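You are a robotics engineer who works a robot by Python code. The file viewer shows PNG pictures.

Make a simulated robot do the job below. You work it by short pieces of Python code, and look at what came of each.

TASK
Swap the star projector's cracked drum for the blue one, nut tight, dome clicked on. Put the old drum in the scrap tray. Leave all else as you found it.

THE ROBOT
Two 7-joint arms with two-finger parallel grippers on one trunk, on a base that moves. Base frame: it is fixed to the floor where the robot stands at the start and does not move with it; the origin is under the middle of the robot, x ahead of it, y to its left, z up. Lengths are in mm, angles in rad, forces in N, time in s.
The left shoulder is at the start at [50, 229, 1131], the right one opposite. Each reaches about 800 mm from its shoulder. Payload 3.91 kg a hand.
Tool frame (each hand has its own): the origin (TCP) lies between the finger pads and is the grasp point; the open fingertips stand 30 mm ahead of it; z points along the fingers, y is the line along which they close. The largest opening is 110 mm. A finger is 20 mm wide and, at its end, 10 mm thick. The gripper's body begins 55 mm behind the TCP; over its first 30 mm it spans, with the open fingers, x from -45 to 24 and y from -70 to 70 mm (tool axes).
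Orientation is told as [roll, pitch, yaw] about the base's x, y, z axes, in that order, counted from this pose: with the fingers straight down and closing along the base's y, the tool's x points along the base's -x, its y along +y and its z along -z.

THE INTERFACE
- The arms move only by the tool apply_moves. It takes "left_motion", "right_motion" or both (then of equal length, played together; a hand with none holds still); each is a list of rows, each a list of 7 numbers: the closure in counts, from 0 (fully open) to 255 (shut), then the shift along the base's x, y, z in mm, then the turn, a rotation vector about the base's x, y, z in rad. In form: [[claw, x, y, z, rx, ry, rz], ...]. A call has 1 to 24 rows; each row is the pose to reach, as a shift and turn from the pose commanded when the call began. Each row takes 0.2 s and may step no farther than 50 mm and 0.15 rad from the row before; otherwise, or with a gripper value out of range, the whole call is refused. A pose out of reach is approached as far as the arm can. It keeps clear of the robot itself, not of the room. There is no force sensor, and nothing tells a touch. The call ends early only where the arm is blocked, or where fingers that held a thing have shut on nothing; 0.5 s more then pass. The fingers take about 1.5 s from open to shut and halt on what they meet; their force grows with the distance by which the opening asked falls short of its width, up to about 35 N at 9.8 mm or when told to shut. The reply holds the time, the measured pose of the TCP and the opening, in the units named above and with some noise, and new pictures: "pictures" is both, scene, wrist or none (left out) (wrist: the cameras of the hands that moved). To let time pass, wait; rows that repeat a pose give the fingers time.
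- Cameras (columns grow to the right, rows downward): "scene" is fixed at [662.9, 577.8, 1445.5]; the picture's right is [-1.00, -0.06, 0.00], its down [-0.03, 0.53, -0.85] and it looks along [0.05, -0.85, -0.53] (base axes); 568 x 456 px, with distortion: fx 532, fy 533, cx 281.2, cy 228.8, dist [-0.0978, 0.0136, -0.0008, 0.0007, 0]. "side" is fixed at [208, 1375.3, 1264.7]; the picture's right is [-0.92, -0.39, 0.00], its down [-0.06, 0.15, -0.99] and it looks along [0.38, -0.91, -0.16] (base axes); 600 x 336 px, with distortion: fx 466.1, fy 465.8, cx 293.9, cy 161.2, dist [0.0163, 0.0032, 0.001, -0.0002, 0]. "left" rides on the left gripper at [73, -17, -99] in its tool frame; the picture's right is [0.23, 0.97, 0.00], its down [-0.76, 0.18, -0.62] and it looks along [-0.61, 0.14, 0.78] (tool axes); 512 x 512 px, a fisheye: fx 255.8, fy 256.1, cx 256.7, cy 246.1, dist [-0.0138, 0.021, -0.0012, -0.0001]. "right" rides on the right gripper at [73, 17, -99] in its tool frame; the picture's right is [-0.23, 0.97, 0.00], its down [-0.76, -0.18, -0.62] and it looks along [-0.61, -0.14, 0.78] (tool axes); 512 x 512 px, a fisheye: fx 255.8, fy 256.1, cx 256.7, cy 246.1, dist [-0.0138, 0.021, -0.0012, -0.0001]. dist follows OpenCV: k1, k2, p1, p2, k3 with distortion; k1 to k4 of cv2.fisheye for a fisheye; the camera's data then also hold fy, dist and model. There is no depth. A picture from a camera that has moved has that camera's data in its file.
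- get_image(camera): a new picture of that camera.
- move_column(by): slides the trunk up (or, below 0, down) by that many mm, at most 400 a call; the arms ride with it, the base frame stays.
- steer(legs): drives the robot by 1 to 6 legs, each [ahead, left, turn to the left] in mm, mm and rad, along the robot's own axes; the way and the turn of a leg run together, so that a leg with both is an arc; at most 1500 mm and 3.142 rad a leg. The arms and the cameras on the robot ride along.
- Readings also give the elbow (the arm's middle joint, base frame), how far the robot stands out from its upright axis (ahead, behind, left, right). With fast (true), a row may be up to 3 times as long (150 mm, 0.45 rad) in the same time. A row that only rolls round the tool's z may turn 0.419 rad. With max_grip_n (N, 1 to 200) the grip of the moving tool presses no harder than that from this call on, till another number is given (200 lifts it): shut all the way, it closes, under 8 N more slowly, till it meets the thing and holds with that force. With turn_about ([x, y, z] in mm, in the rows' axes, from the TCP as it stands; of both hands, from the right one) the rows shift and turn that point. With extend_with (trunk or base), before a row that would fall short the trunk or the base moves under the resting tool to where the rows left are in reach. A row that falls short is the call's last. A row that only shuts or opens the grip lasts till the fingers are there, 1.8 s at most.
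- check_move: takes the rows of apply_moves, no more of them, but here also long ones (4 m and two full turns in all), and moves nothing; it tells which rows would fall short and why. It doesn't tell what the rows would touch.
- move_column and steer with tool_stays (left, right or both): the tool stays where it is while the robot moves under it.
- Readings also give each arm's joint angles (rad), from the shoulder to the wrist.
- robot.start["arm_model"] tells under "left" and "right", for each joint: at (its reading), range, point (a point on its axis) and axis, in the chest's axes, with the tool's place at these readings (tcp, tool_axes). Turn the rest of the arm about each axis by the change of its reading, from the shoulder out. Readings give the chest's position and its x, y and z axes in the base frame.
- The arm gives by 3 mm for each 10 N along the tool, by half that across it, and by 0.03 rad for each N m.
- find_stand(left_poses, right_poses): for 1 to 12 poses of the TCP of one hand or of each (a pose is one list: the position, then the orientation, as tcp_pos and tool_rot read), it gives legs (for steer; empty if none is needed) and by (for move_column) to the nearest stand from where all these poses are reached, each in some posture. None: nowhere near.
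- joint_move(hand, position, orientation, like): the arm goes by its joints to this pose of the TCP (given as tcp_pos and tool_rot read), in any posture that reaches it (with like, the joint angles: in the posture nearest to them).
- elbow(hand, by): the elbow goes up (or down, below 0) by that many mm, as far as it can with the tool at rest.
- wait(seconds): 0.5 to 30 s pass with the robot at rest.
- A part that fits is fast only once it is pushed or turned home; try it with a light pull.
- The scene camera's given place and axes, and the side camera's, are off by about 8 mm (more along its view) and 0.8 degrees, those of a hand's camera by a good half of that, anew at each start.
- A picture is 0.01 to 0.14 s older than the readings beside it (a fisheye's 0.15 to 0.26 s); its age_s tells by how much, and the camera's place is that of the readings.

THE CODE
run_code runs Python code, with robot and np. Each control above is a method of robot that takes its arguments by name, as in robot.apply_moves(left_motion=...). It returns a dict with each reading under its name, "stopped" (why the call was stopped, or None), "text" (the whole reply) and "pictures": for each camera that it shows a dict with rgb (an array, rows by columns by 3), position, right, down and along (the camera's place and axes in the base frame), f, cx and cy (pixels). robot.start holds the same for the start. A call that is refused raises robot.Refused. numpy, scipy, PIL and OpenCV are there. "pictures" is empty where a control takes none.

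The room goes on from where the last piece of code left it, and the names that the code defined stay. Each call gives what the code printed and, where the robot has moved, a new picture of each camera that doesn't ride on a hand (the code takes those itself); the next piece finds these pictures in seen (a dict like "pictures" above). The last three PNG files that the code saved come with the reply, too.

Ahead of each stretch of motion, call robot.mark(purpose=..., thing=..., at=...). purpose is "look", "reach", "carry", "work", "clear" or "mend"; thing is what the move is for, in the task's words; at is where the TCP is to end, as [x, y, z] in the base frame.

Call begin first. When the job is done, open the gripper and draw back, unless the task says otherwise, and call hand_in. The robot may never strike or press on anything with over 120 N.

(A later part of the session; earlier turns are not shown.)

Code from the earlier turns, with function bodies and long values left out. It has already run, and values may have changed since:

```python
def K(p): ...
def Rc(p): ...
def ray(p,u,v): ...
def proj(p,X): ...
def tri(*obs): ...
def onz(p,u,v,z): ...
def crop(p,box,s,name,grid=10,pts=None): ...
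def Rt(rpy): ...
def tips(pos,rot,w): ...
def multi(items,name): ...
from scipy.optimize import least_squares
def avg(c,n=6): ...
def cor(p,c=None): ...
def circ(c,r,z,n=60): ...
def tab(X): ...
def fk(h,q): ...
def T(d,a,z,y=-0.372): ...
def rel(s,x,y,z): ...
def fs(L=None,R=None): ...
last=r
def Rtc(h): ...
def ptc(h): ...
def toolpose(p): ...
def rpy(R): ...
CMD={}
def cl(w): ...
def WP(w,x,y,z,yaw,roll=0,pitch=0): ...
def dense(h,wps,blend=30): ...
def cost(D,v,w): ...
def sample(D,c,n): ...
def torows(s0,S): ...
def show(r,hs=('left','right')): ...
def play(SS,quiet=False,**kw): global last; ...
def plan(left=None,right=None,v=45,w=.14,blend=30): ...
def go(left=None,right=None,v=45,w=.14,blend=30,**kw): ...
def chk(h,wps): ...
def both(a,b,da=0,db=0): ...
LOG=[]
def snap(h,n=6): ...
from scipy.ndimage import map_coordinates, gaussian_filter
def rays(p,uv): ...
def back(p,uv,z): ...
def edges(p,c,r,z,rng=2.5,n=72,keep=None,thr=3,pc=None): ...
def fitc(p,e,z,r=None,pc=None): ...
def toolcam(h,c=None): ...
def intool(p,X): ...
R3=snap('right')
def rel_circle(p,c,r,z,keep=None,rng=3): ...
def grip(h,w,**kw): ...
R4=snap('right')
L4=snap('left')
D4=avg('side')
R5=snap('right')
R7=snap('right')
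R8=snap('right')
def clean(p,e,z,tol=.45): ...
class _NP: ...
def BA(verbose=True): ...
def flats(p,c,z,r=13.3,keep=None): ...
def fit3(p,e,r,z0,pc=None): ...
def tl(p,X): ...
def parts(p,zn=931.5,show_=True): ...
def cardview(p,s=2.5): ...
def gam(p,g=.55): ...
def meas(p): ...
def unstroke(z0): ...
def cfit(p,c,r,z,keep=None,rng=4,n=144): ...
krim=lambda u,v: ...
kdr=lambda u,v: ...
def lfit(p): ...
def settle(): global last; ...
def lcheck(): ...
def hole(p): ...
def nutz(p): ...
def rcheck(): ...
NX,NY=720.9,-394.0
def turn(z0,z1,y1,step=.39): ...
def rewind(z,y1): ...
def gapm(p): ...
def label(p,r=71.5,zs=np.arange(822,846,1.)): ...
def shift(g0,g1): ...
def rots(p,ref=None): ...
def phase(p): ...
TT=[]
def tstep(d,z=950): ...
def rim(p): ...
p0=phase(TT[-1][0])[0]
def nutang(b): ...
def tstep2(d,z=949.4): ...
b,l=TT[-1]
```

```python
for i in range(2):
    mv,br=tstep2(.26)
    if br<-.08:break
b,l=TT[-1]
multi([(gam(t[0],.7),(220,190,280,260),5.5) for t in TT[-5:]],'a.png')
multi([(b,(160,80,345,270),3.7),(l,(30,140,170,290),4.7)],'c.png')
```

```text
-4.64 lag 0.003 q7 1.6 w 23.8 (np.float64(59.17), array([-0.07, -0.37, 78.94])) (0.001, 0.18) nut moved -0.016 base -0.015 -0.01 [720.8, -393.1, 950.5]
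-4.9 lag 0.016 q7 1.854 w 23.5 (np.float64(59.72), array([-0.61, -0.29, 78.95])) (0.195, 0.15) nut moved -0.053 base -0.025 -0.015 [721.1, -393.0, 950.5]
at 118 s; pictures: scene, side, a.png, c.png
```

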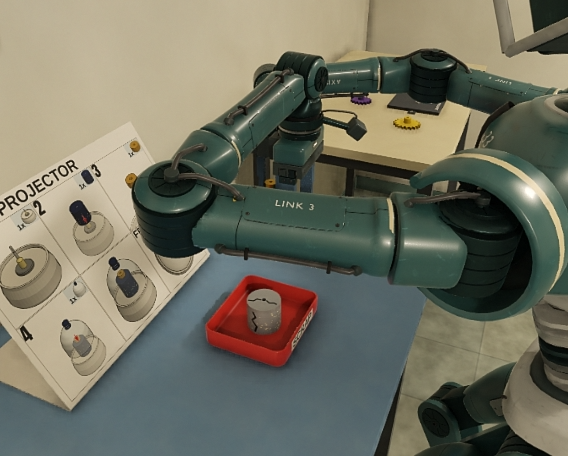

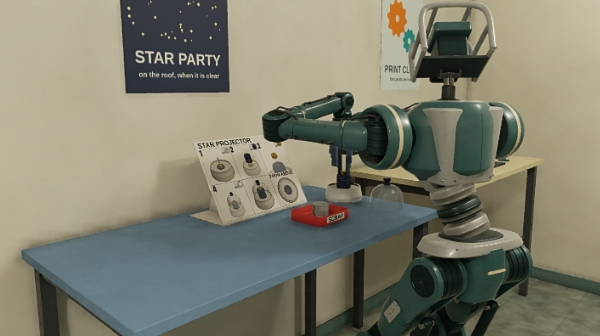

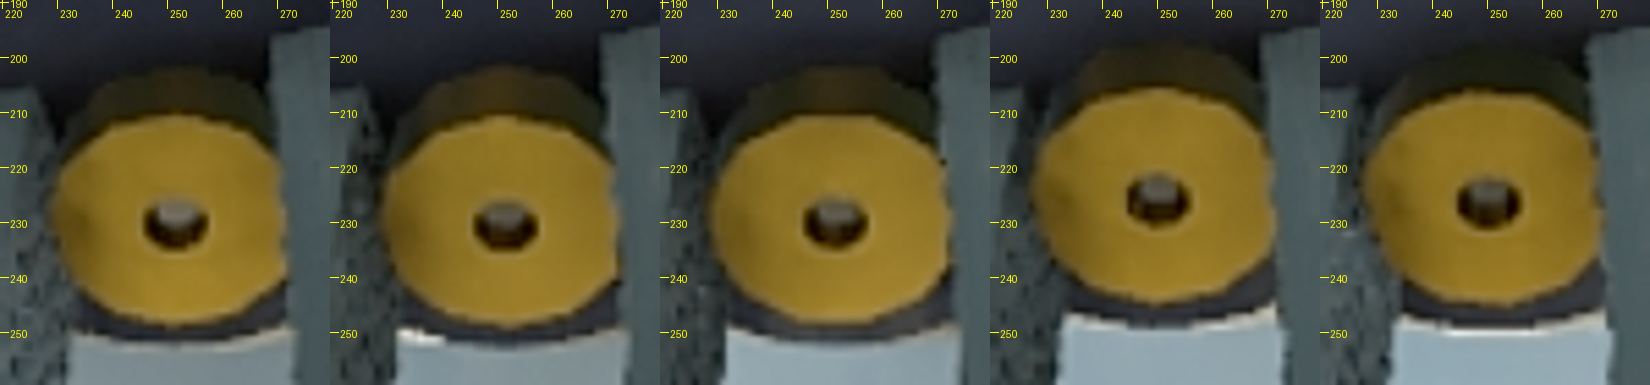

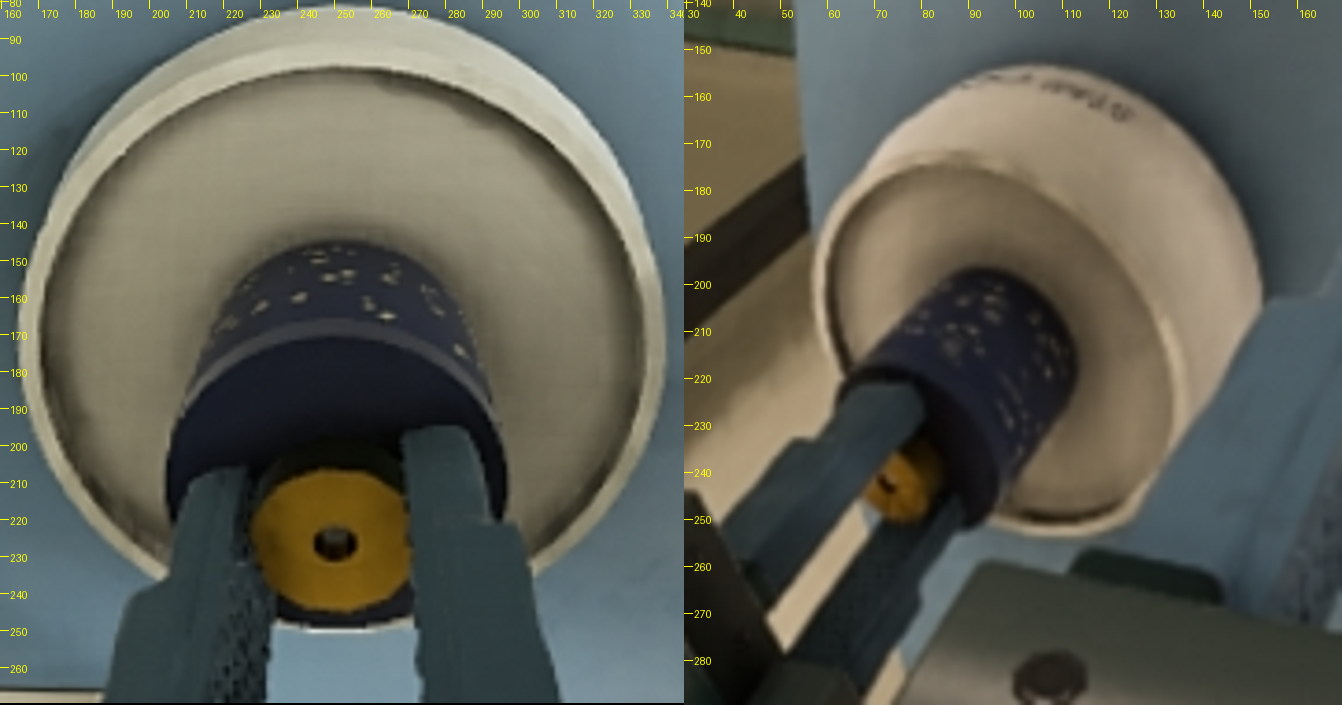

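```python
YE=-4.9
robot.mark(purpose='clear',thing='nut',at=[721,-394,995])
play({'right':np.array([WP(0,NX,NY,951.5,CMD['right'][6]),WP(44,NX,NY,951.5,CMD['right'][6])])},quiet=True)
R40=snap('right');print(gapm(R40),phase(R40))
robot.mark(purpose='reach',thing='dome',at=[535,-335,940])
a=plan(right=[WP(44,NX,NY,998,YE),WP(44,534.8,-335,998,YE),WP(44,534.8,-335,945,YE)],v=32,blend=20)['right']
play({'right':np.r_[a,[WP(44,534.8,-335,940.5,YE)]]})
settle();R41=snap('right',8);print(LOG[-1][2:])
def knob(p,rng=7):
    t,R=p['meas'];X,e=cfit(p,t[:2],13.68,t[2]-12,keep=lambda u,v:v>226,rng=rng);return X,e
X,e=knob(R41);knob(R8);knob(R3)
multi([(R40,(160,80,345,270),2.6),(R8,(160,80,345,270),2.6),(R41,(160,80,345,270),2.6,dict(pts=e))],'a.png')
```

```text
(np.float64(59.7), array([-1.29,  1.95, 79.13])) (0.223, 0.18)
t 121.1 stopped None chest [287.8, -21.1, 1130.7]
right cmd [ 534.8 -335.   940.5    0.     0.    -4.9] | pos [535.0, -334.0, 938.7] [0.0, 0.0, 1.388] w 44.5 q [1.744, 0.483, -1.773, 1.929, -1.468, 1.405, 2.438] elb [291.7, -504.2, 1175.1]
["right joints allow a turn about the tool's z of: [0.524, -5.411]"]
(array([ 535.28627783, -335.7244457 ,  937.57929404]), array([-0.00032896,  0.00173222,  1.38655851]))
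r 13.68 [ 535.36 -335.95  929.02] tool [ 0.19 -0.11  8.55] n 94 res 0.09
r 13.68 [ 534.58 -334.56  929.71] tool [-0.51  0.07 10.86] n 93 res 0.09
r 13.68 [ 720.42 -394.73  972.89] tool [-1.19  1.23 16.06] n 81 res 0.07
at 122 s; pictures: scene, side, a.png
```

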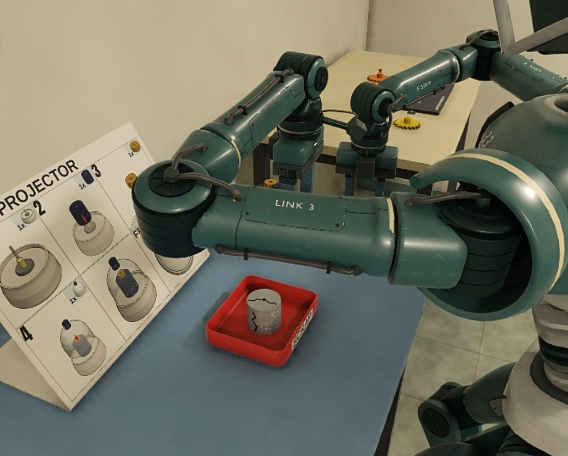

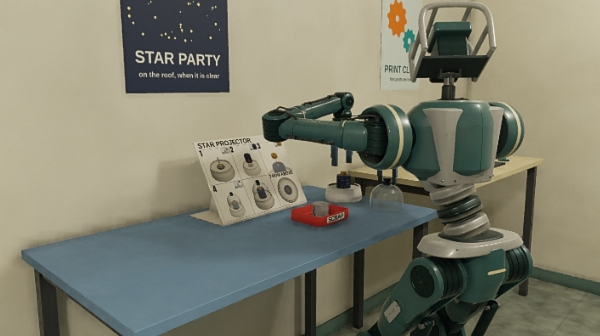

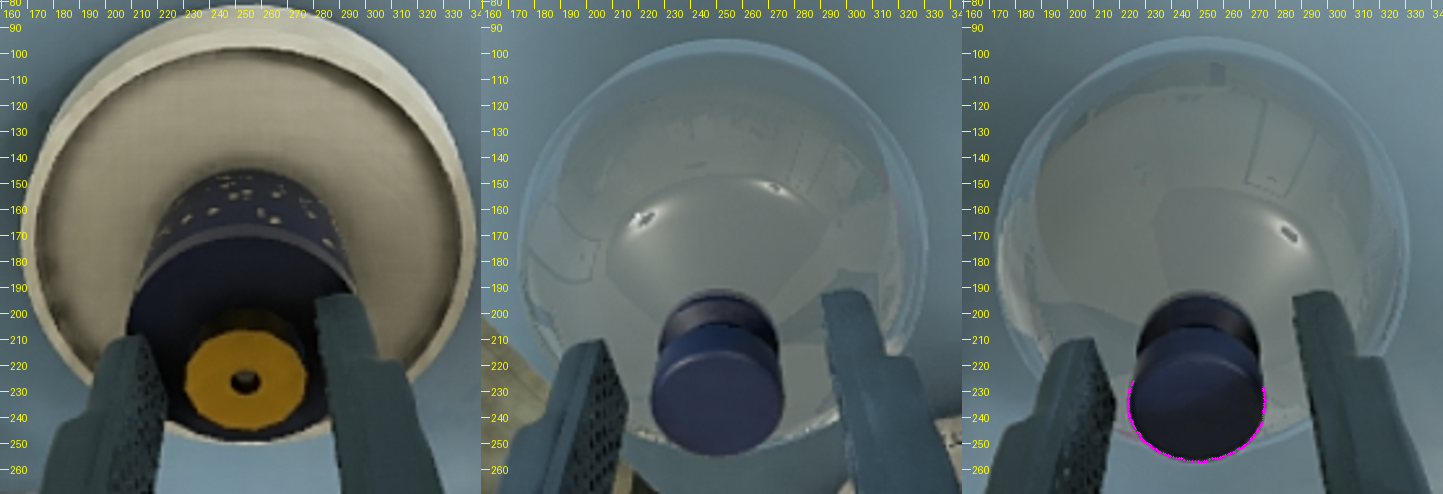

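```python
grip('right',0)
robot.mark(purpose='carry',thing='dome',at=[721,-394,1002])
EX,EY=720.7,-393.8
a=plan(right=[WP(0,534.8,-335,1085,YE),WP(0,EX,EY,1085,YE),WP(0,EX,EY,1010,YE)],v=38,blend=22)['right']
play({'right':np.r_[a,[WP(0,EX,EY,1004,YE),WP(0,EX,EY,1002,YE)]]})
settle();R42=snap('right',10);L42=snap('left',10);print(LOG[-2][2:])
multi([(p,(160,70,350,280),3.5) for p in(R5,R42)],'a.png')
crop(L42,(20,140,170,300),6,'b.png')
```

```text
t 122.4 stopped None chest [287.7, -21.1, 1130.7]
right cmd [ 534.8 -335.   940.5    0.     0.    -4.9] | pos [535.5, -334.1, 938.5] [-0.002, 0.0, 1.388] w 26.7 q [1.745, 0.483, -1.772, 1.929, -1.468, 1.407, 2.438] elb [290.5, -504.3, 1176.3]
["right joints allow a turn about the tool's z of: [0.524, -5.411]"]
t 125.7 stopped None chest [287.5, -20.5, 1130.4]
right cmd [ 720.7 -393.8 1002.     0.     0.    -4.9] | pos [721.0, -390.4, 1003.5] [0.0, 0.0, 1.388] w 26.7 q [1.747, -0.059, -1.707, 0.782, -1.342, 1.593, 1.85] elb [421.8, -398.2, 1183.2]
["right joints allow a turn about the tool's z of: [1.222, -4.712]"]
(array([ 721.70917487, -391.52792312, 1002.02230835]), array([ 0.00016025, -0.00034281,  1.38608011]))
at 126 s; pictures: scene, side, a.png, b.png
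```

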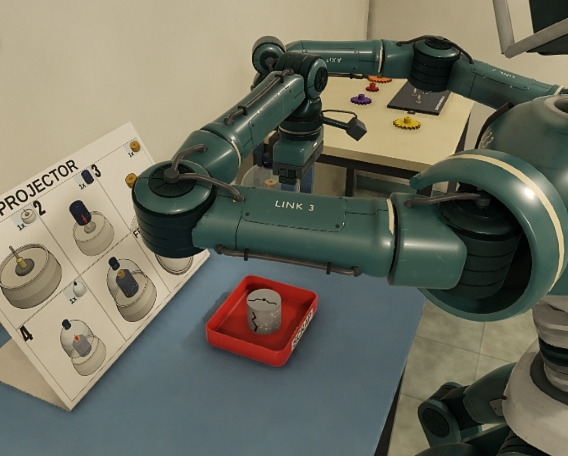

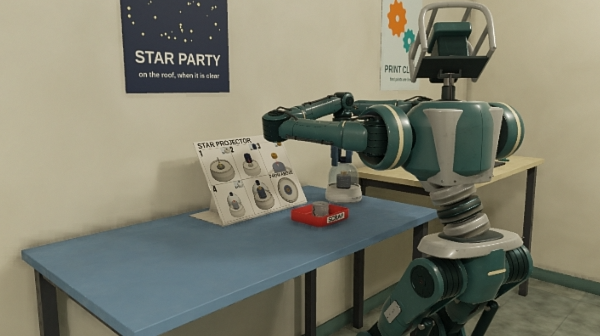

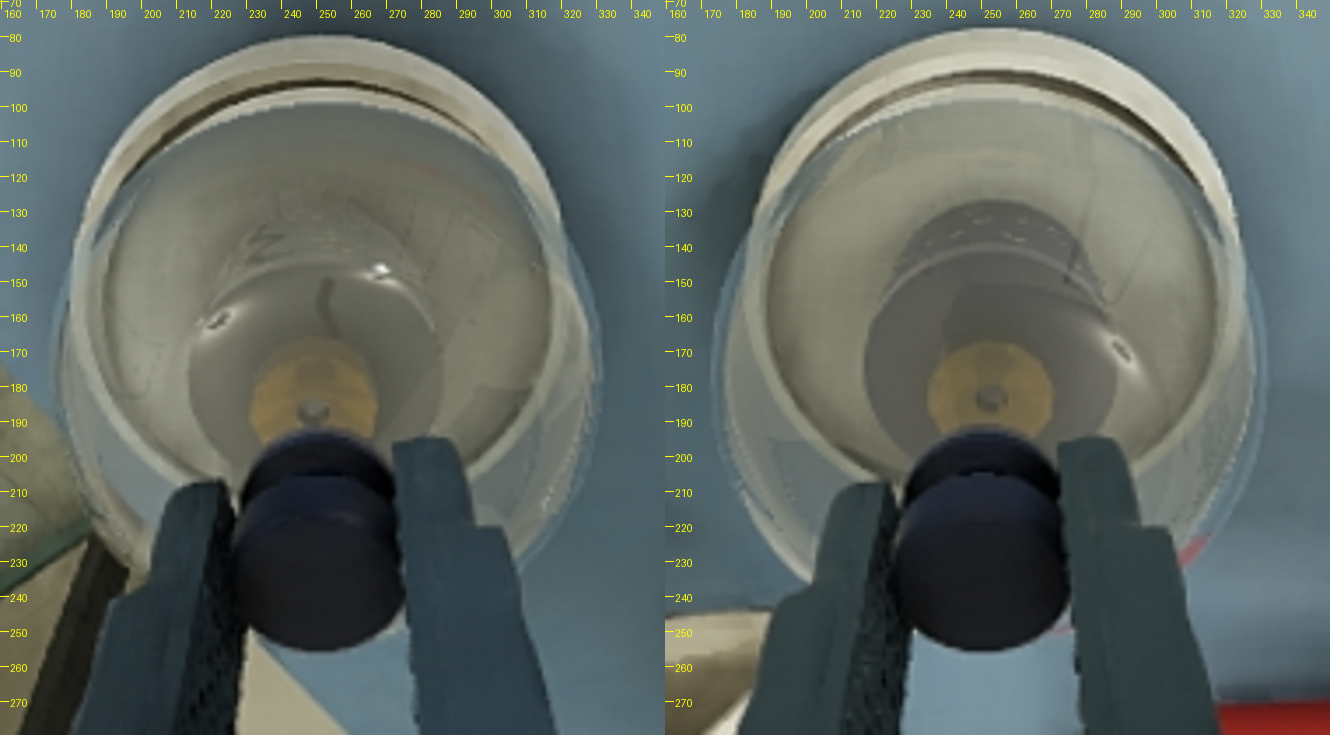

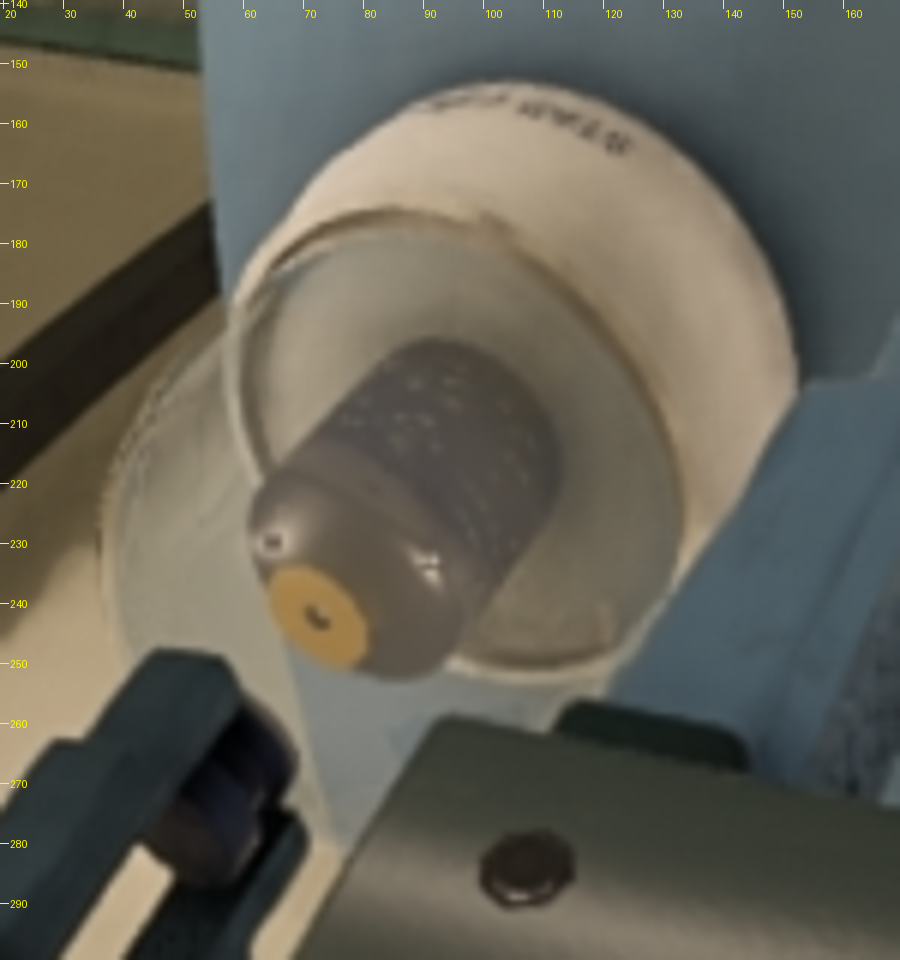

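```python
def bfit(p):
    t,R=p['meas']
    e=edges(p,[720.8,-394.5],72.3,841,rng=3.5,n=200,keep=lambda u,v:v<112,thr=10);f=fitc(p,e,841,72.3)
    en=edges(p,f[:2],12.85,932.3,rng=2,n=120,keep=lambda u,v:(u<238 or u>262) and v<190,thr=2)
    print('base',tl(p,np.r_[f[:2],841]),f,'free z',tl(p,fit3(p,e,72.3,841)));return e
def dfit(p,dz):
    t,R=p['meas'];e=edges(p,t[:2],61.5,t[2]-dz,rng=1.8,n=200,keep=lambda u,v:v<106,thr=1.5);f=fitc(p,e,t[2]-dz,61.5);print('dome',tl(p,np.r_[f[:2],t[2]-dz]),f);return e
for p in(R4,R5,R42): e=bfit(p)
dfit(R7,124);dfit(R8,124.7);dfit(R41,122.5);e2=dfit(R42,122.5)
print(tl(R42,back(cor(R42),[(252.9,183.2)],932.3)[0]),tl(R5,back(cor(R5),[(249.2,187.3)],932.3)[0]))
crop(R42,(170,70,340,200),7,'a.png',pts=np.r_[e,e2])
```

```text
base [ -0.94  -0.03 148.69] [ 719.9  -394.3    72.3     0.15   57.  ] free z [ -0.95  -0.01 149.27]
base [125.68  62.47 160.81] [ 671.75 -262.61   72.3    11.4    61.  ] free z [  0.46  -1.78 159.72]
base [137.55   2.28 160.98] [ 694.19 -526.26   72.3     9.08   64.  ] free z [  8.51  44.67 -97.58]
dome [ -0.8   -0.02 124.  ] [ 534.44 -334.61   61.5     0.05   36.  ]
dome [ -0.77  -0.09 124.7 ] [ 534.39 -334.61   61.5     0.06   36.  ]
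dome [  0.24  -0.23 122.5 ] [ 535.47 -336.22   61.5     0.06   36.  ]
dome [  0.22   0.14 122.5 ] [ 721.52 -391.67   61.5     0.1    37.  ]
[ 2.04  1.35 69.72] [-0.41 -1.95 69.45]
at 126 s; pictures: a.png
```

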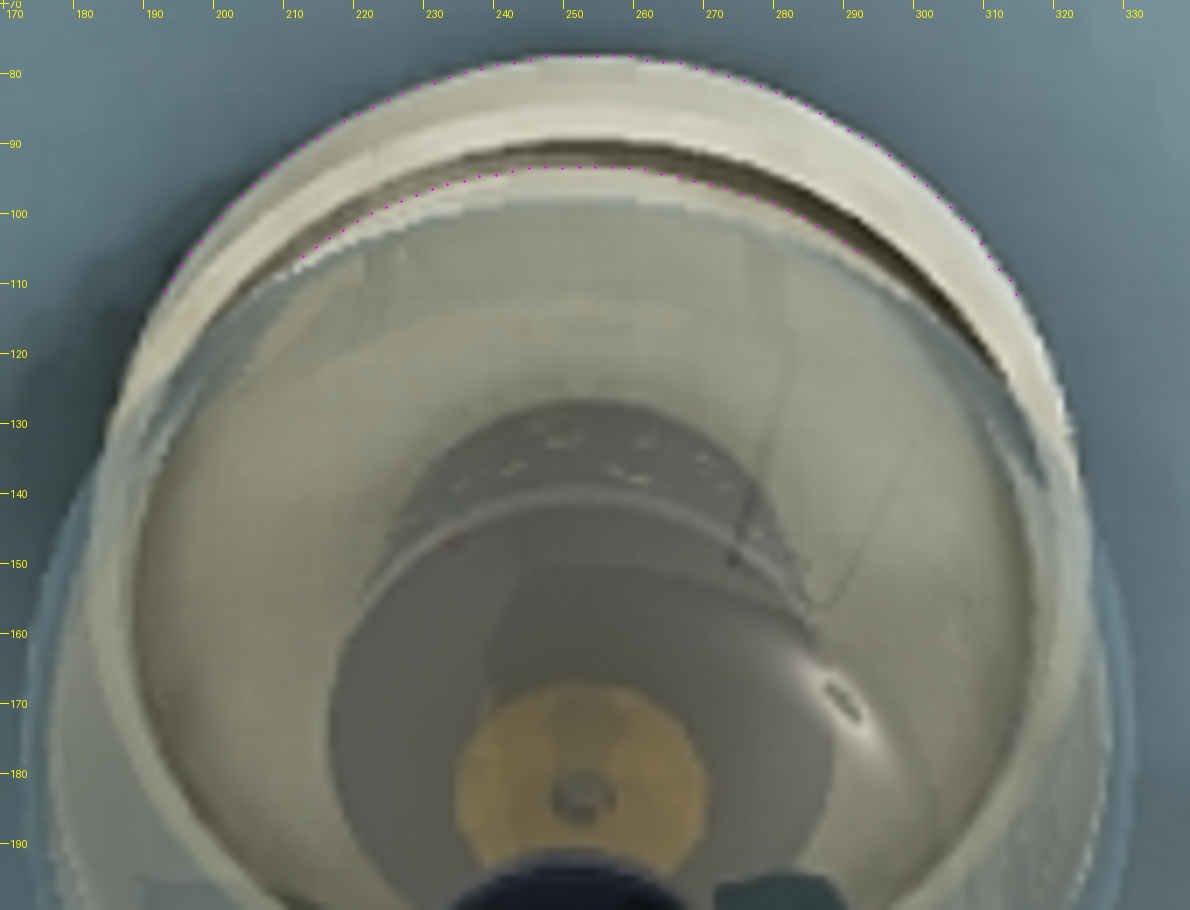

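```python
def fitxy(p,e,z,r,c0):
    X=back(cor(p),e,z)[:,:2];return least_squares(lambda x:np.linalg.norm(X-x,axis=1)-r,c0,loss='cauchy',f_scale=.4).x
def derr(p):
    t,R=p['meas'];c0=[720.5,-394]
    e=edges(p,c0,72.3,841,rng=3.5,n=200,keep=lambda u,v:v<112,thr=10);b=tl(p,np.r_[fitxy(p,e,841,72.3,c0),841])
    e=edges(p,t[:2],61.5,t[2]-122.5,rng=1.5,n=200,keep=lambda u,v:v<106,thr=1.5);d=tl(p,np.r_[fitxy(p,e,t[2]-122.5,61.5,t[:2]),t[2]-122.5])
    er=R[:2,:2]@(b[:2]-[.1,0]);print('base',b,'dome',d,'err',er.round(2));return er
er=derr(R42)
EX+=er[0]*.7;EY+=er[1]*.5
robot.mark(purpose='carry',thing='dome',at=[720,-394,988])
go(right=[WP(0,EX,EY,998,YE)],v=2)
settle();R43=snap('right',10);print(LOG[-1][2:]);er=derr(R43)
crop(R43,(170,70,340,200),7,'a.png')
```

```text
base [  2.16   1.12 161.02] dome [  0.2    0.18 122.5 ] err [-1.48 -1.82]
t 127.2 stopped None chest [287.5, -20.6, 1130.4]
right cmd [ 719.664 -394.71   998.       0.       0.      -4.9  ] | pos [719.3, -392.3, 997.5] [0.0, 0.0, 1.388] w 26.7 q [1.74, -0.047, -1.71, 0.799, -1.346, 1.583, 1.855] elb [416.4, -401.6, 1179.1]
["right joints allow a turn about the tool's z of: [1.222, -4.887]"]
(array([ 718.55219333, -393.4880466 ,  996.89371187]), array([-0.00020043,  0.00013285,  1.38583865]))
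base [ -0.04  -0.29 155.89] dome [  1.08   0.11 122.5 ] err [0.31 0.08]
at 128 s; pictures: scene, side, a.png
```

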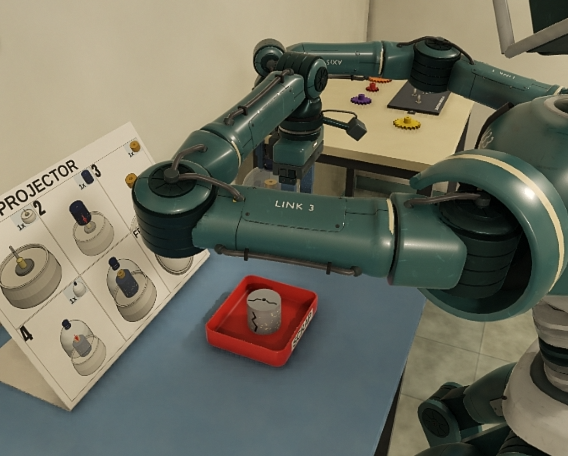

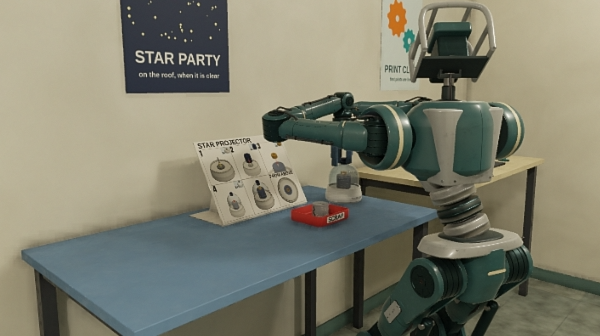

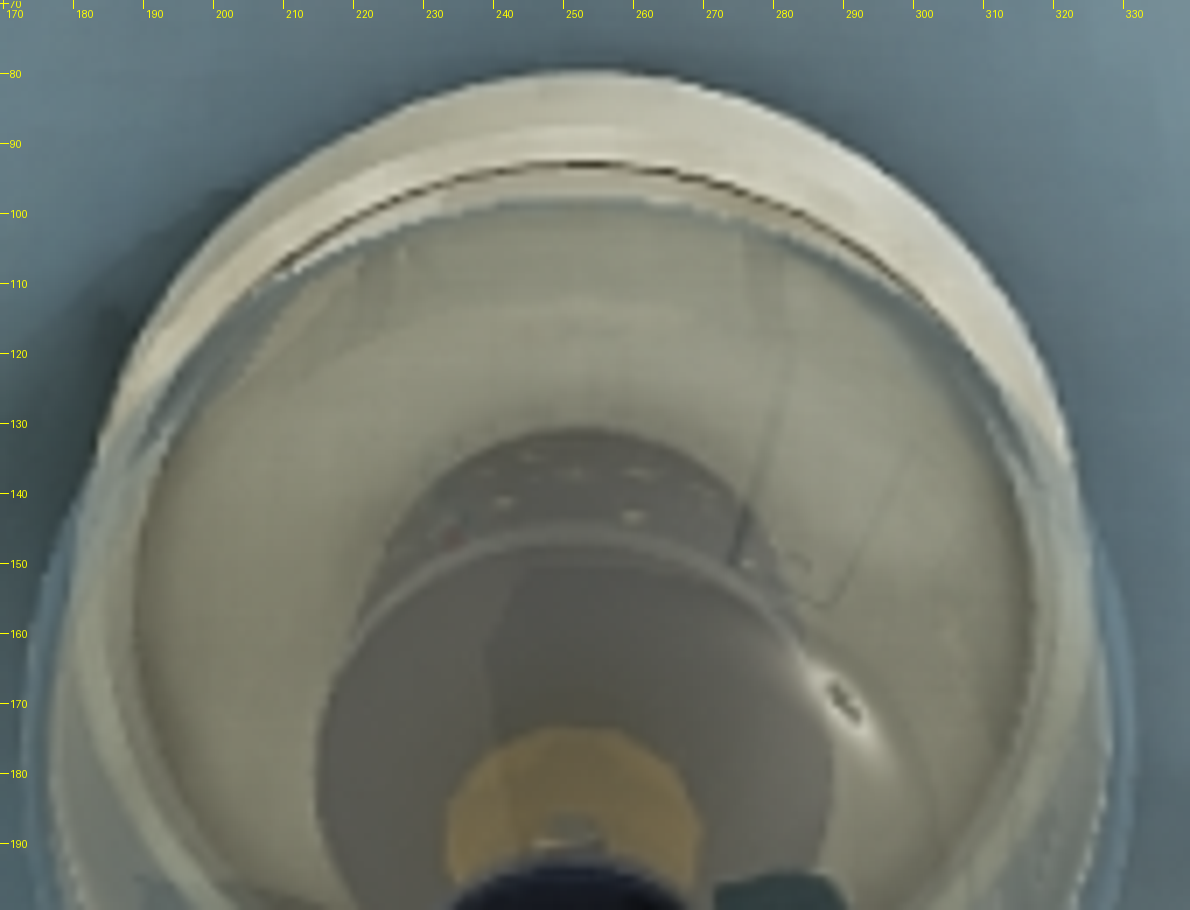

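```python
EX+=.2
robot.mark(purpose='work',thing='dome',at=[720,-394,988])
go(right=[WP(0,EX,EY,983,YE)],v=3)
settle();R44=snap('right',10);L44=snap('left',10);D44=avg('side',10);print(last['right_tcp_pos'],LOG[-2][2:])
def depth(p):
    t,R=p['meas']
    K_,e=cfit(p,t[:2],13.68,t[2]-9,keep=lambda u,v:v>238 or (v<220 and 236<u<262),rng=3)
    D_,e2=cfit(p,t[:2],27.9,918.5,keep=lambda u,v:165<v<192 or (v<200 and u<230 and v>165),rng=2.5)
    e3=edges(p,t[:2],72.3,841,rng=3.5,n=240,keep=lambda u,v:v<128,thr=10);s=least_squares(lambda x:np.linalg.norm(back(cor(p),e3,x[2])[:,:2]-x[:2],axis=1)-72.3,[t[0],t[1],841],loss='cauchy',f_scale=.3).x
    print('knob-drum',round(K_[2]-D_[2],2),'knob-base',round(K_[2]-s[2],2),'base in tool',tl(p,s))
depth(R4);depth(R43);depth(R44)
multi([(p,(160,70,350,280),3.5) for p in(R4,R44)],'a.png')
multi([(p,(20,140,170,300),4.5) for p in(L4,L44)],'b.png')
multi([(D4,(315,140,375,210),9),(D44,(315,140,375,210),9)],'c.png')
```

```text
t 129.3 stopped None chest [288.1, -19.1, 1130.7]
right cmd [ 719.864 -394.71   983.       0.       0.      -4.9  ] | pos [719.3, -393.3, 990.3] [-0.002, -0.002, 1.389] w 26.7 q [1.724, -0.047, -1.716, 0.798, -1.353, 1.569, 1.85] elb [422.5, -405.3, 1174.8]
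["right joints allow a turn about the tool's z of: [1.222, -4.712]"]
[719.3, -393.3, 990.3] (array([ 719.96517606, -392.86668314,  989.29063384]), array([ 0.00058571, -0.00137644,  1.38784413]))
r 13.68 [ 720.94 -396.01  977.15] tool [-2.66 -0.53 12.53] n 86 res 0.11
r 27.9 [ 719.86 -394.4   919.51] tool [-0.87 -0.1  70.18] n 42 res 0.1
knob-drum 57.64 knob-base 133.71 base in tool [ -0.96   0.01 146.25]
r 13.68 [ 718.37 -394.37  988.5 ] tool [0.9  0.02 8.39] n 67 res 0.09
r 27.9 [ 719.14 -393.15  919.13] tool [-0.45 -0.5  77.77] n 42 res 0.08
knob-drum 69.37 knob-base 144.86 base in tool [ -0.09  -0.23 153.26]
r 13.68 [ 719.53 -394.26  981.54] tool [1.46 0.17 7.75] n 67 res 0.08
r 27.9 [ 720.19 -392.4   919.6 ] tool [-0.4  -0.17 69.69] n 40 res 0.12
knob-drum 61.94 knob-base 137.55 base in tool [  0.09   0.09 145.3 ]
at 130 s; pictures: scene, side, a.png, b.png, c.png
```

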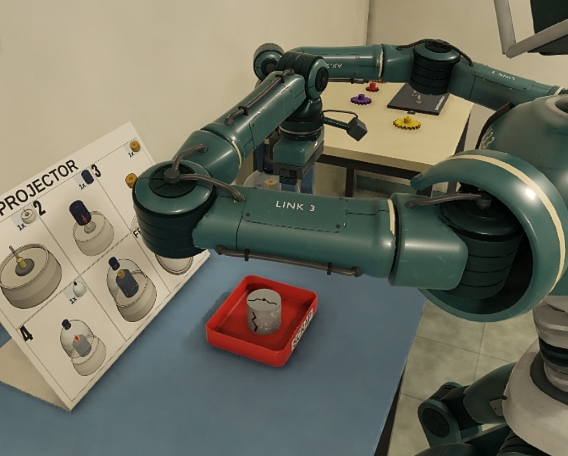

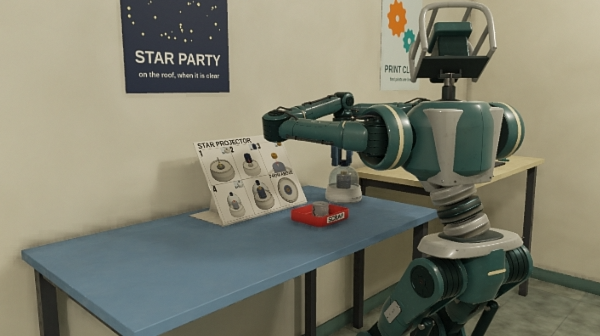

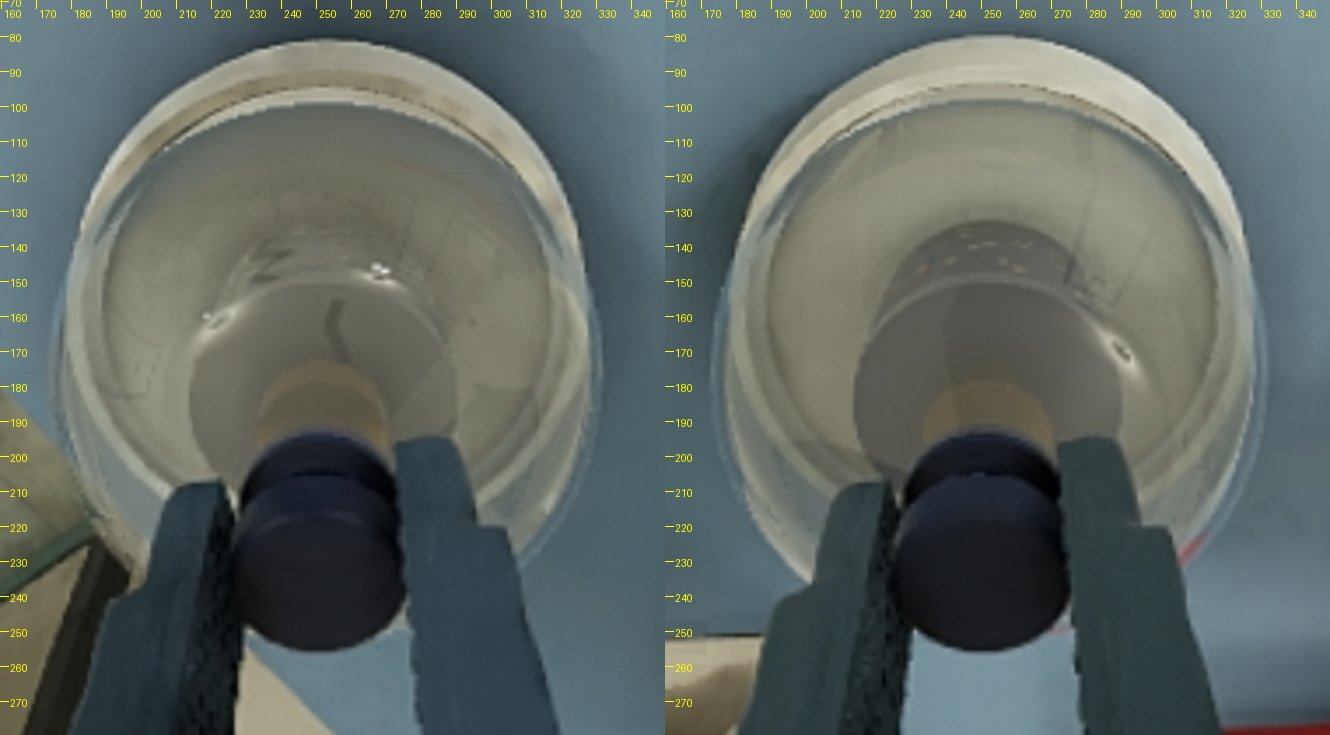

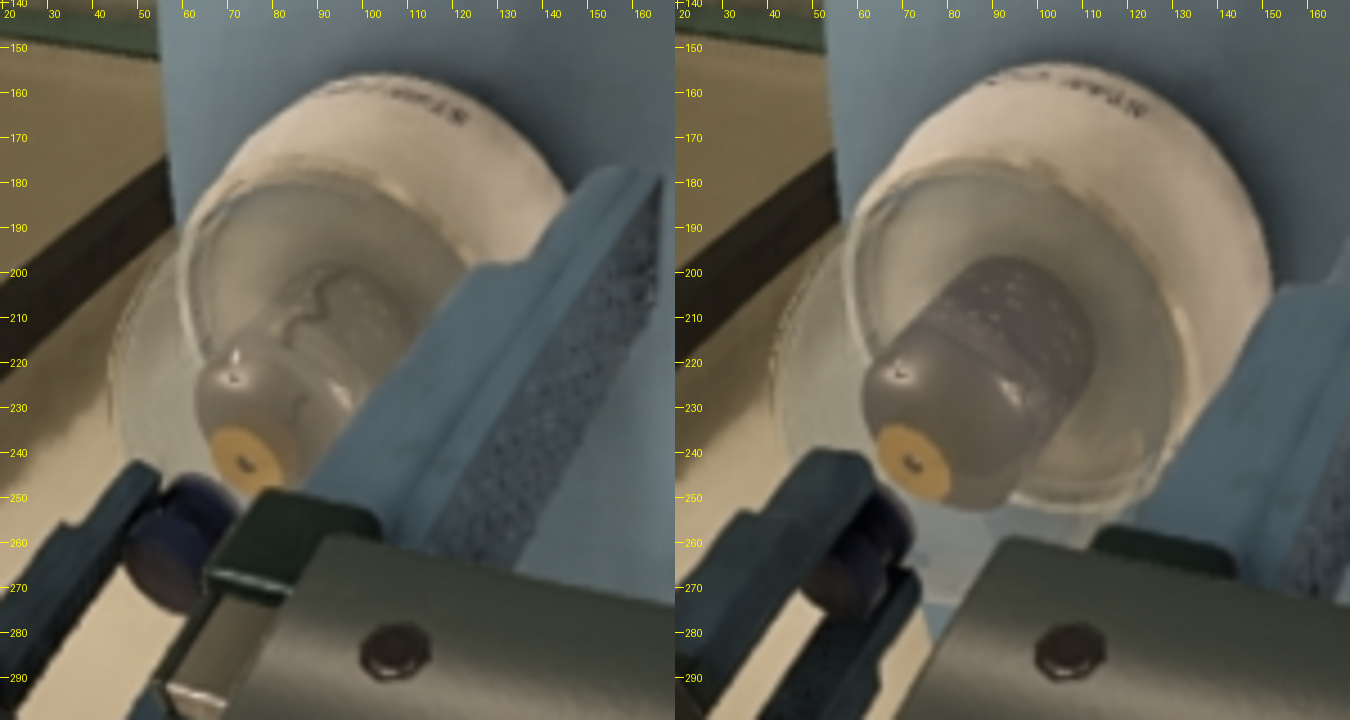

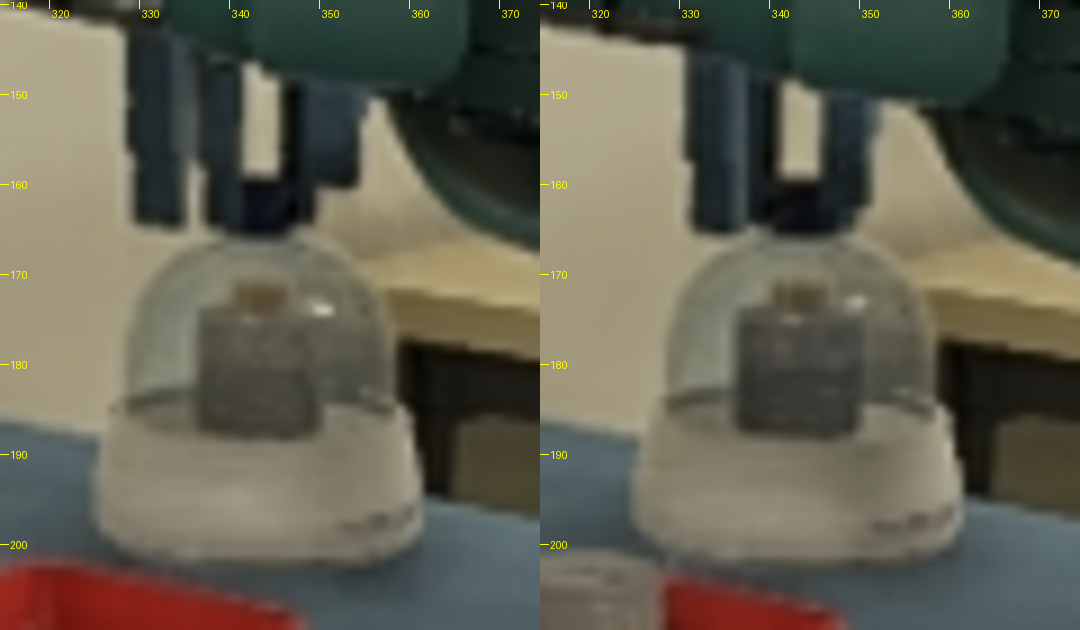

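```python
def bz(p):
    t,R=p['meas'];e3=edges(p,t[:2],72.3,841,rng=3.5,n=240,keep=lambda u,v:v<128,thr=10)
    s=least_squares(lambda x:np.linalg.norm(back(cor(p),e3,x[2])[:,:2]-x[:2],axis=1)-72.3,[t[0],t[1],841],loss='cauchy',f_scale=.3).x
    g=gaussian_filter(p['rgb'].astype(float),(.6,.6,0))
    def ed(v0,v1,ch):
        pr=ch[v0:v1,244:258].mean(1);d=abs(np.gradient(pr));j=d[1:-1].argmax()+1;return round(v0+j+.5*(d[j-1]-d[j+1])/(d[j-1]-2*d[j]+d[j+1]),2)
    return tl(p,s),'nut edge',ed(172,184,g[...,0]-g[...,2]),'knob edge',ed(250,262,g[...,1])
print(bz(R44))
go(right=[WP(0,EX,EY,980,YE)],v=1.5,quiet=True);settle();R45=snap('right',10);print(last['right_tcp_pos'],LOG[-1][2].round(1),bz(R45))
go(right=[WP(0,EX,EY+.8,987,YE)],v=3.5,quiet=True)
play({'right':np.array([WP(0,EX,EY+.8,z,YE) for z in(988.5,989.5,990.3,990.8)])},quiet=True);settle();R46=snap('right',10);L46=snap('left',10);print(last['right_tcp_pos'],LOG[-2][2].round(1),bz(R46))
multi([(p,(160,70,350,280),3.5) for p in(R45,R46)],'a.png')
multi([(p,(20,140,170,300),4.5) for p in(L44,L46)],'b.png')
```

```text
(array([  0.09,   0.09, 145.3 ]), 'nut edge', np.float64(178.31), 'knob edge', np.float64(255.8))
[719.3, -393.3, 990.3] [ 720.  -392.9  989.3] (array([  0.12,   0.11, 145.53]), 'nut edge', np.float64(178.28), 'knob edge', np.float64(255.79))
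[719.3, -393.3, 990.3] [ 720.1 -392.8  989.3] (array([  0.07,   0.11, 145.12]), 'nut edge', np.float64(178.35), 'knob edge', np.float64(255.79))
at 133 s; pictures: scene, side, a.png, b.png
```

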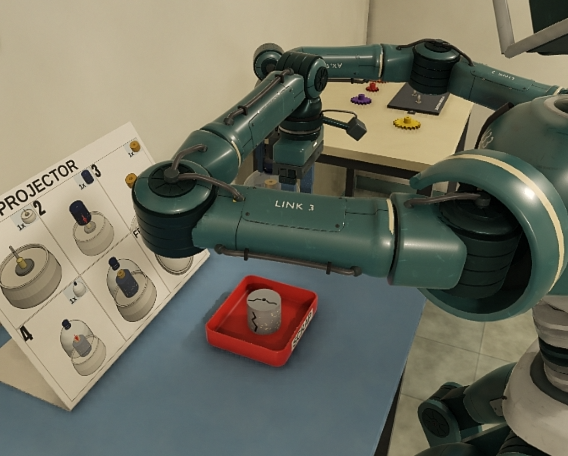

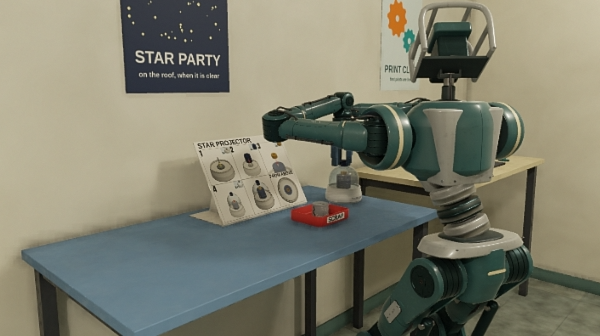

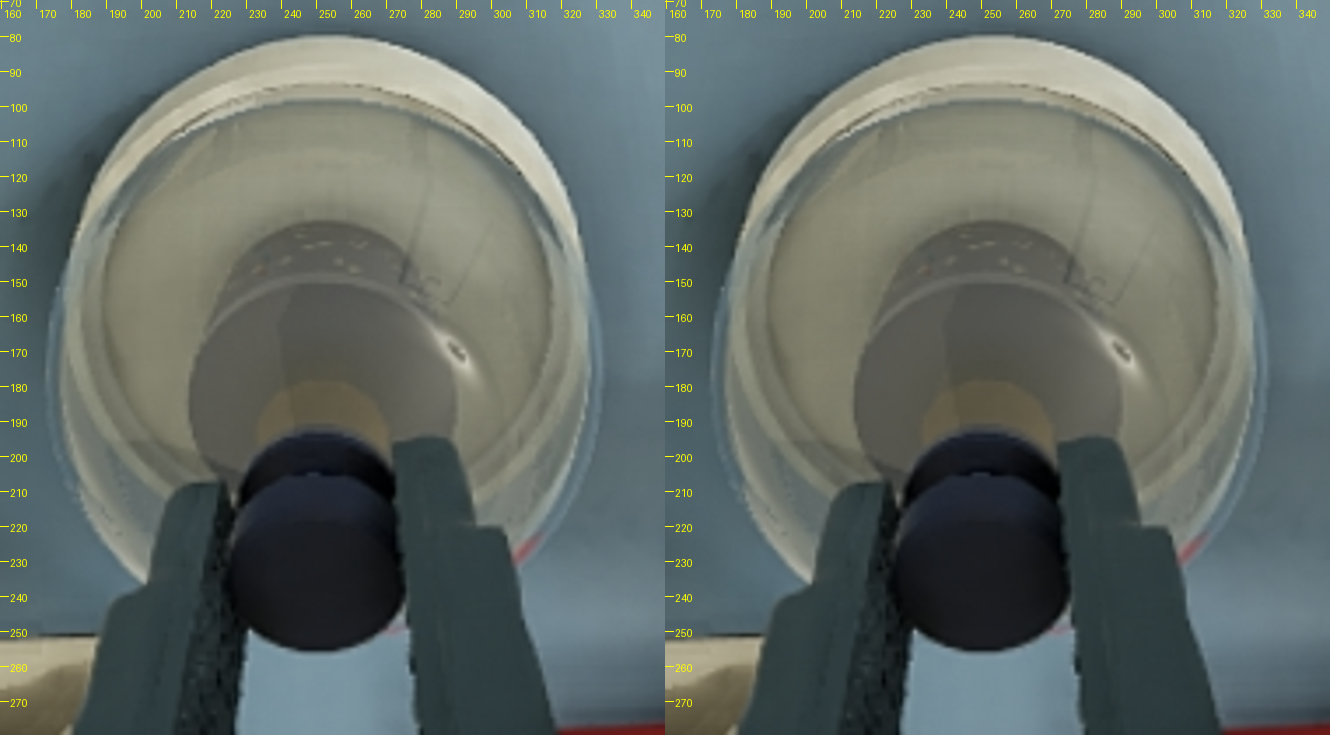

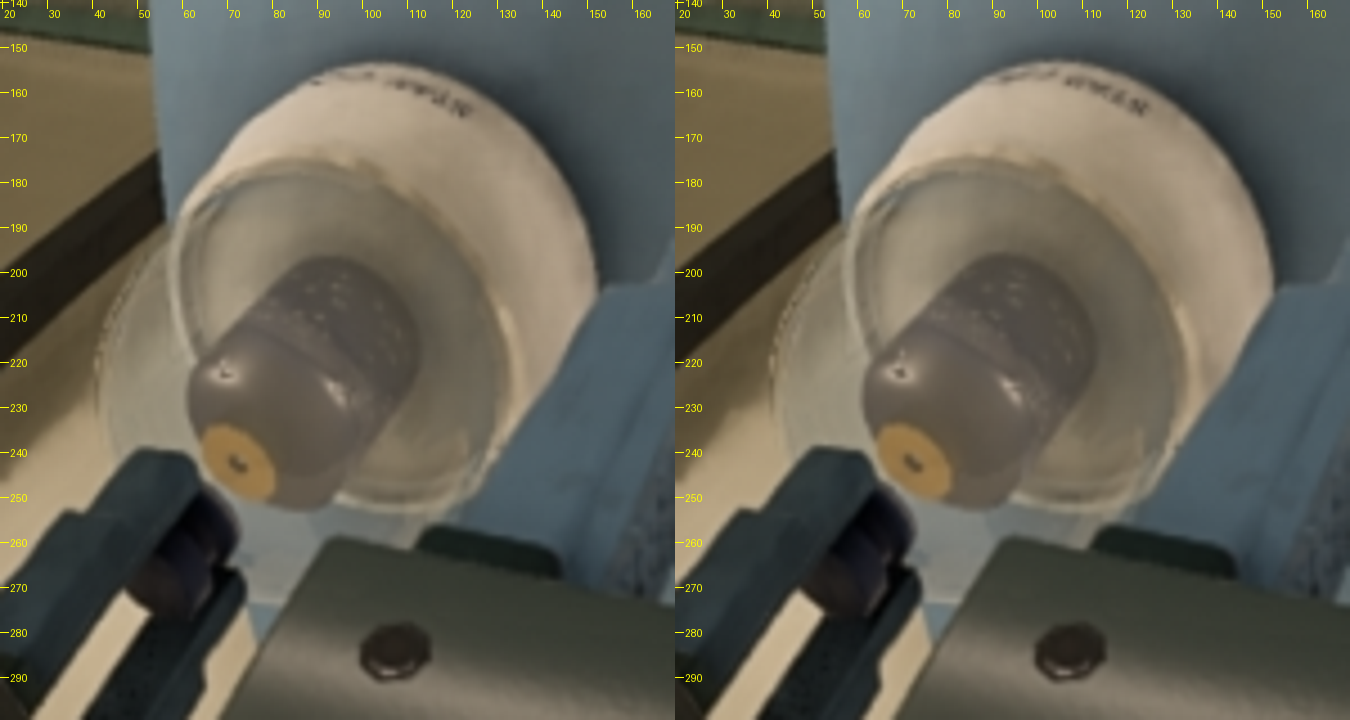

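```python
play({'right':np.array([WP(0,EX,EY+.8,z,YE) for z in(991.3,991.7)])},quiet=True);settle();R47=snap('right',10);L47=snap('left',10);print(last['right_tcp_pos'],LOG[-2][2].round(1),bz(R47))
multi([(p,(20,140,170,300),4.5) for p in(L46,L47)],'b.png')
```

```text
[719.9, -393.3, 993.2] [ 721.2 -395.3  992.9] (array([ -0.28,   0.3 , 149.09]), 'nut edge', np.float64(176.37), 'knob edge', np.float64(255.79))
at 134 s; pictures: scene, side, b.png
```

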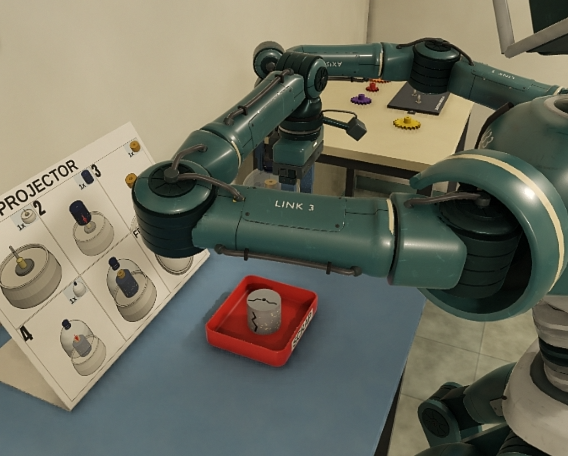

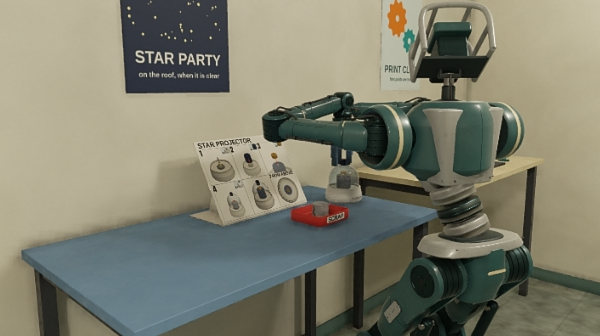

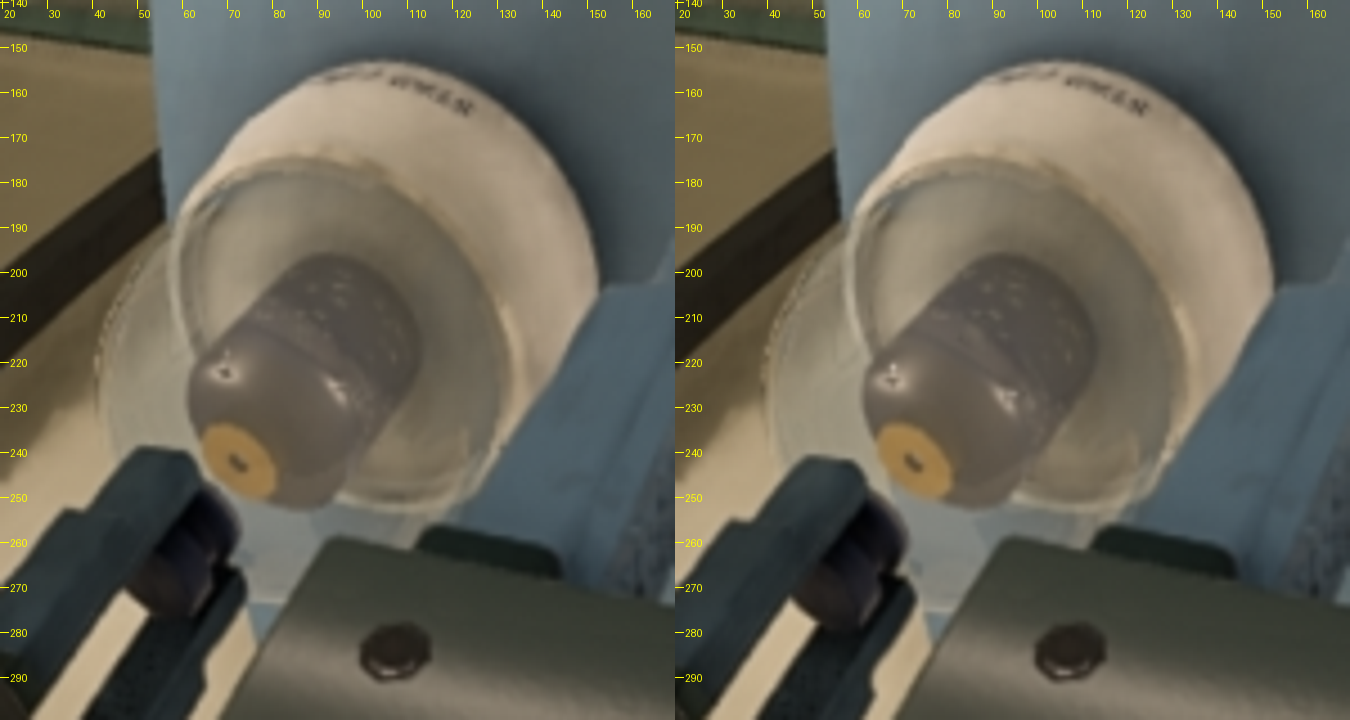

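```python
robot.mark(purpose='work',thing='dome',at=[720,-394,999])
EY+=.4
play({'right':np.array([WP(0,EX,EY,z,YE) for z in(997,1005,1011,1012,1008,1003,1000,999)])})
settle();R48=snap('right',10);print(LOG[-1][2:]);er=derr(R48)
crop(R48,(170,70,340,200),7,'a.png')
```

```text
t 136.3 stopped None chest [288.3, -20.5, 1129.8]
right cmd [ 719.864 -394.31   999.       0.       0.      -4.9  ] | pos [719.5, -393.8, 998.3] [0.0, 0.0, 1.388] w 26.7 q [1.742, -0.045, -1.709, 0.798, -1.347, 1.587, 1.852] elb [420.6, -405.5, 1180.7]
["right joints allow a turn about the tool's z of: [1.222, -4.712]"]
(array([ 720.65477587, -394.81278927,  997.80816654]), array([0.00007917, 0.0012406 , 1.38510915]))
base [ -1.58  -0.45 156.81] dome [ -0.59   0.08 122.5 ] err [0.75 1.57]
at 137 s; pictures: scene, side, a.png
```

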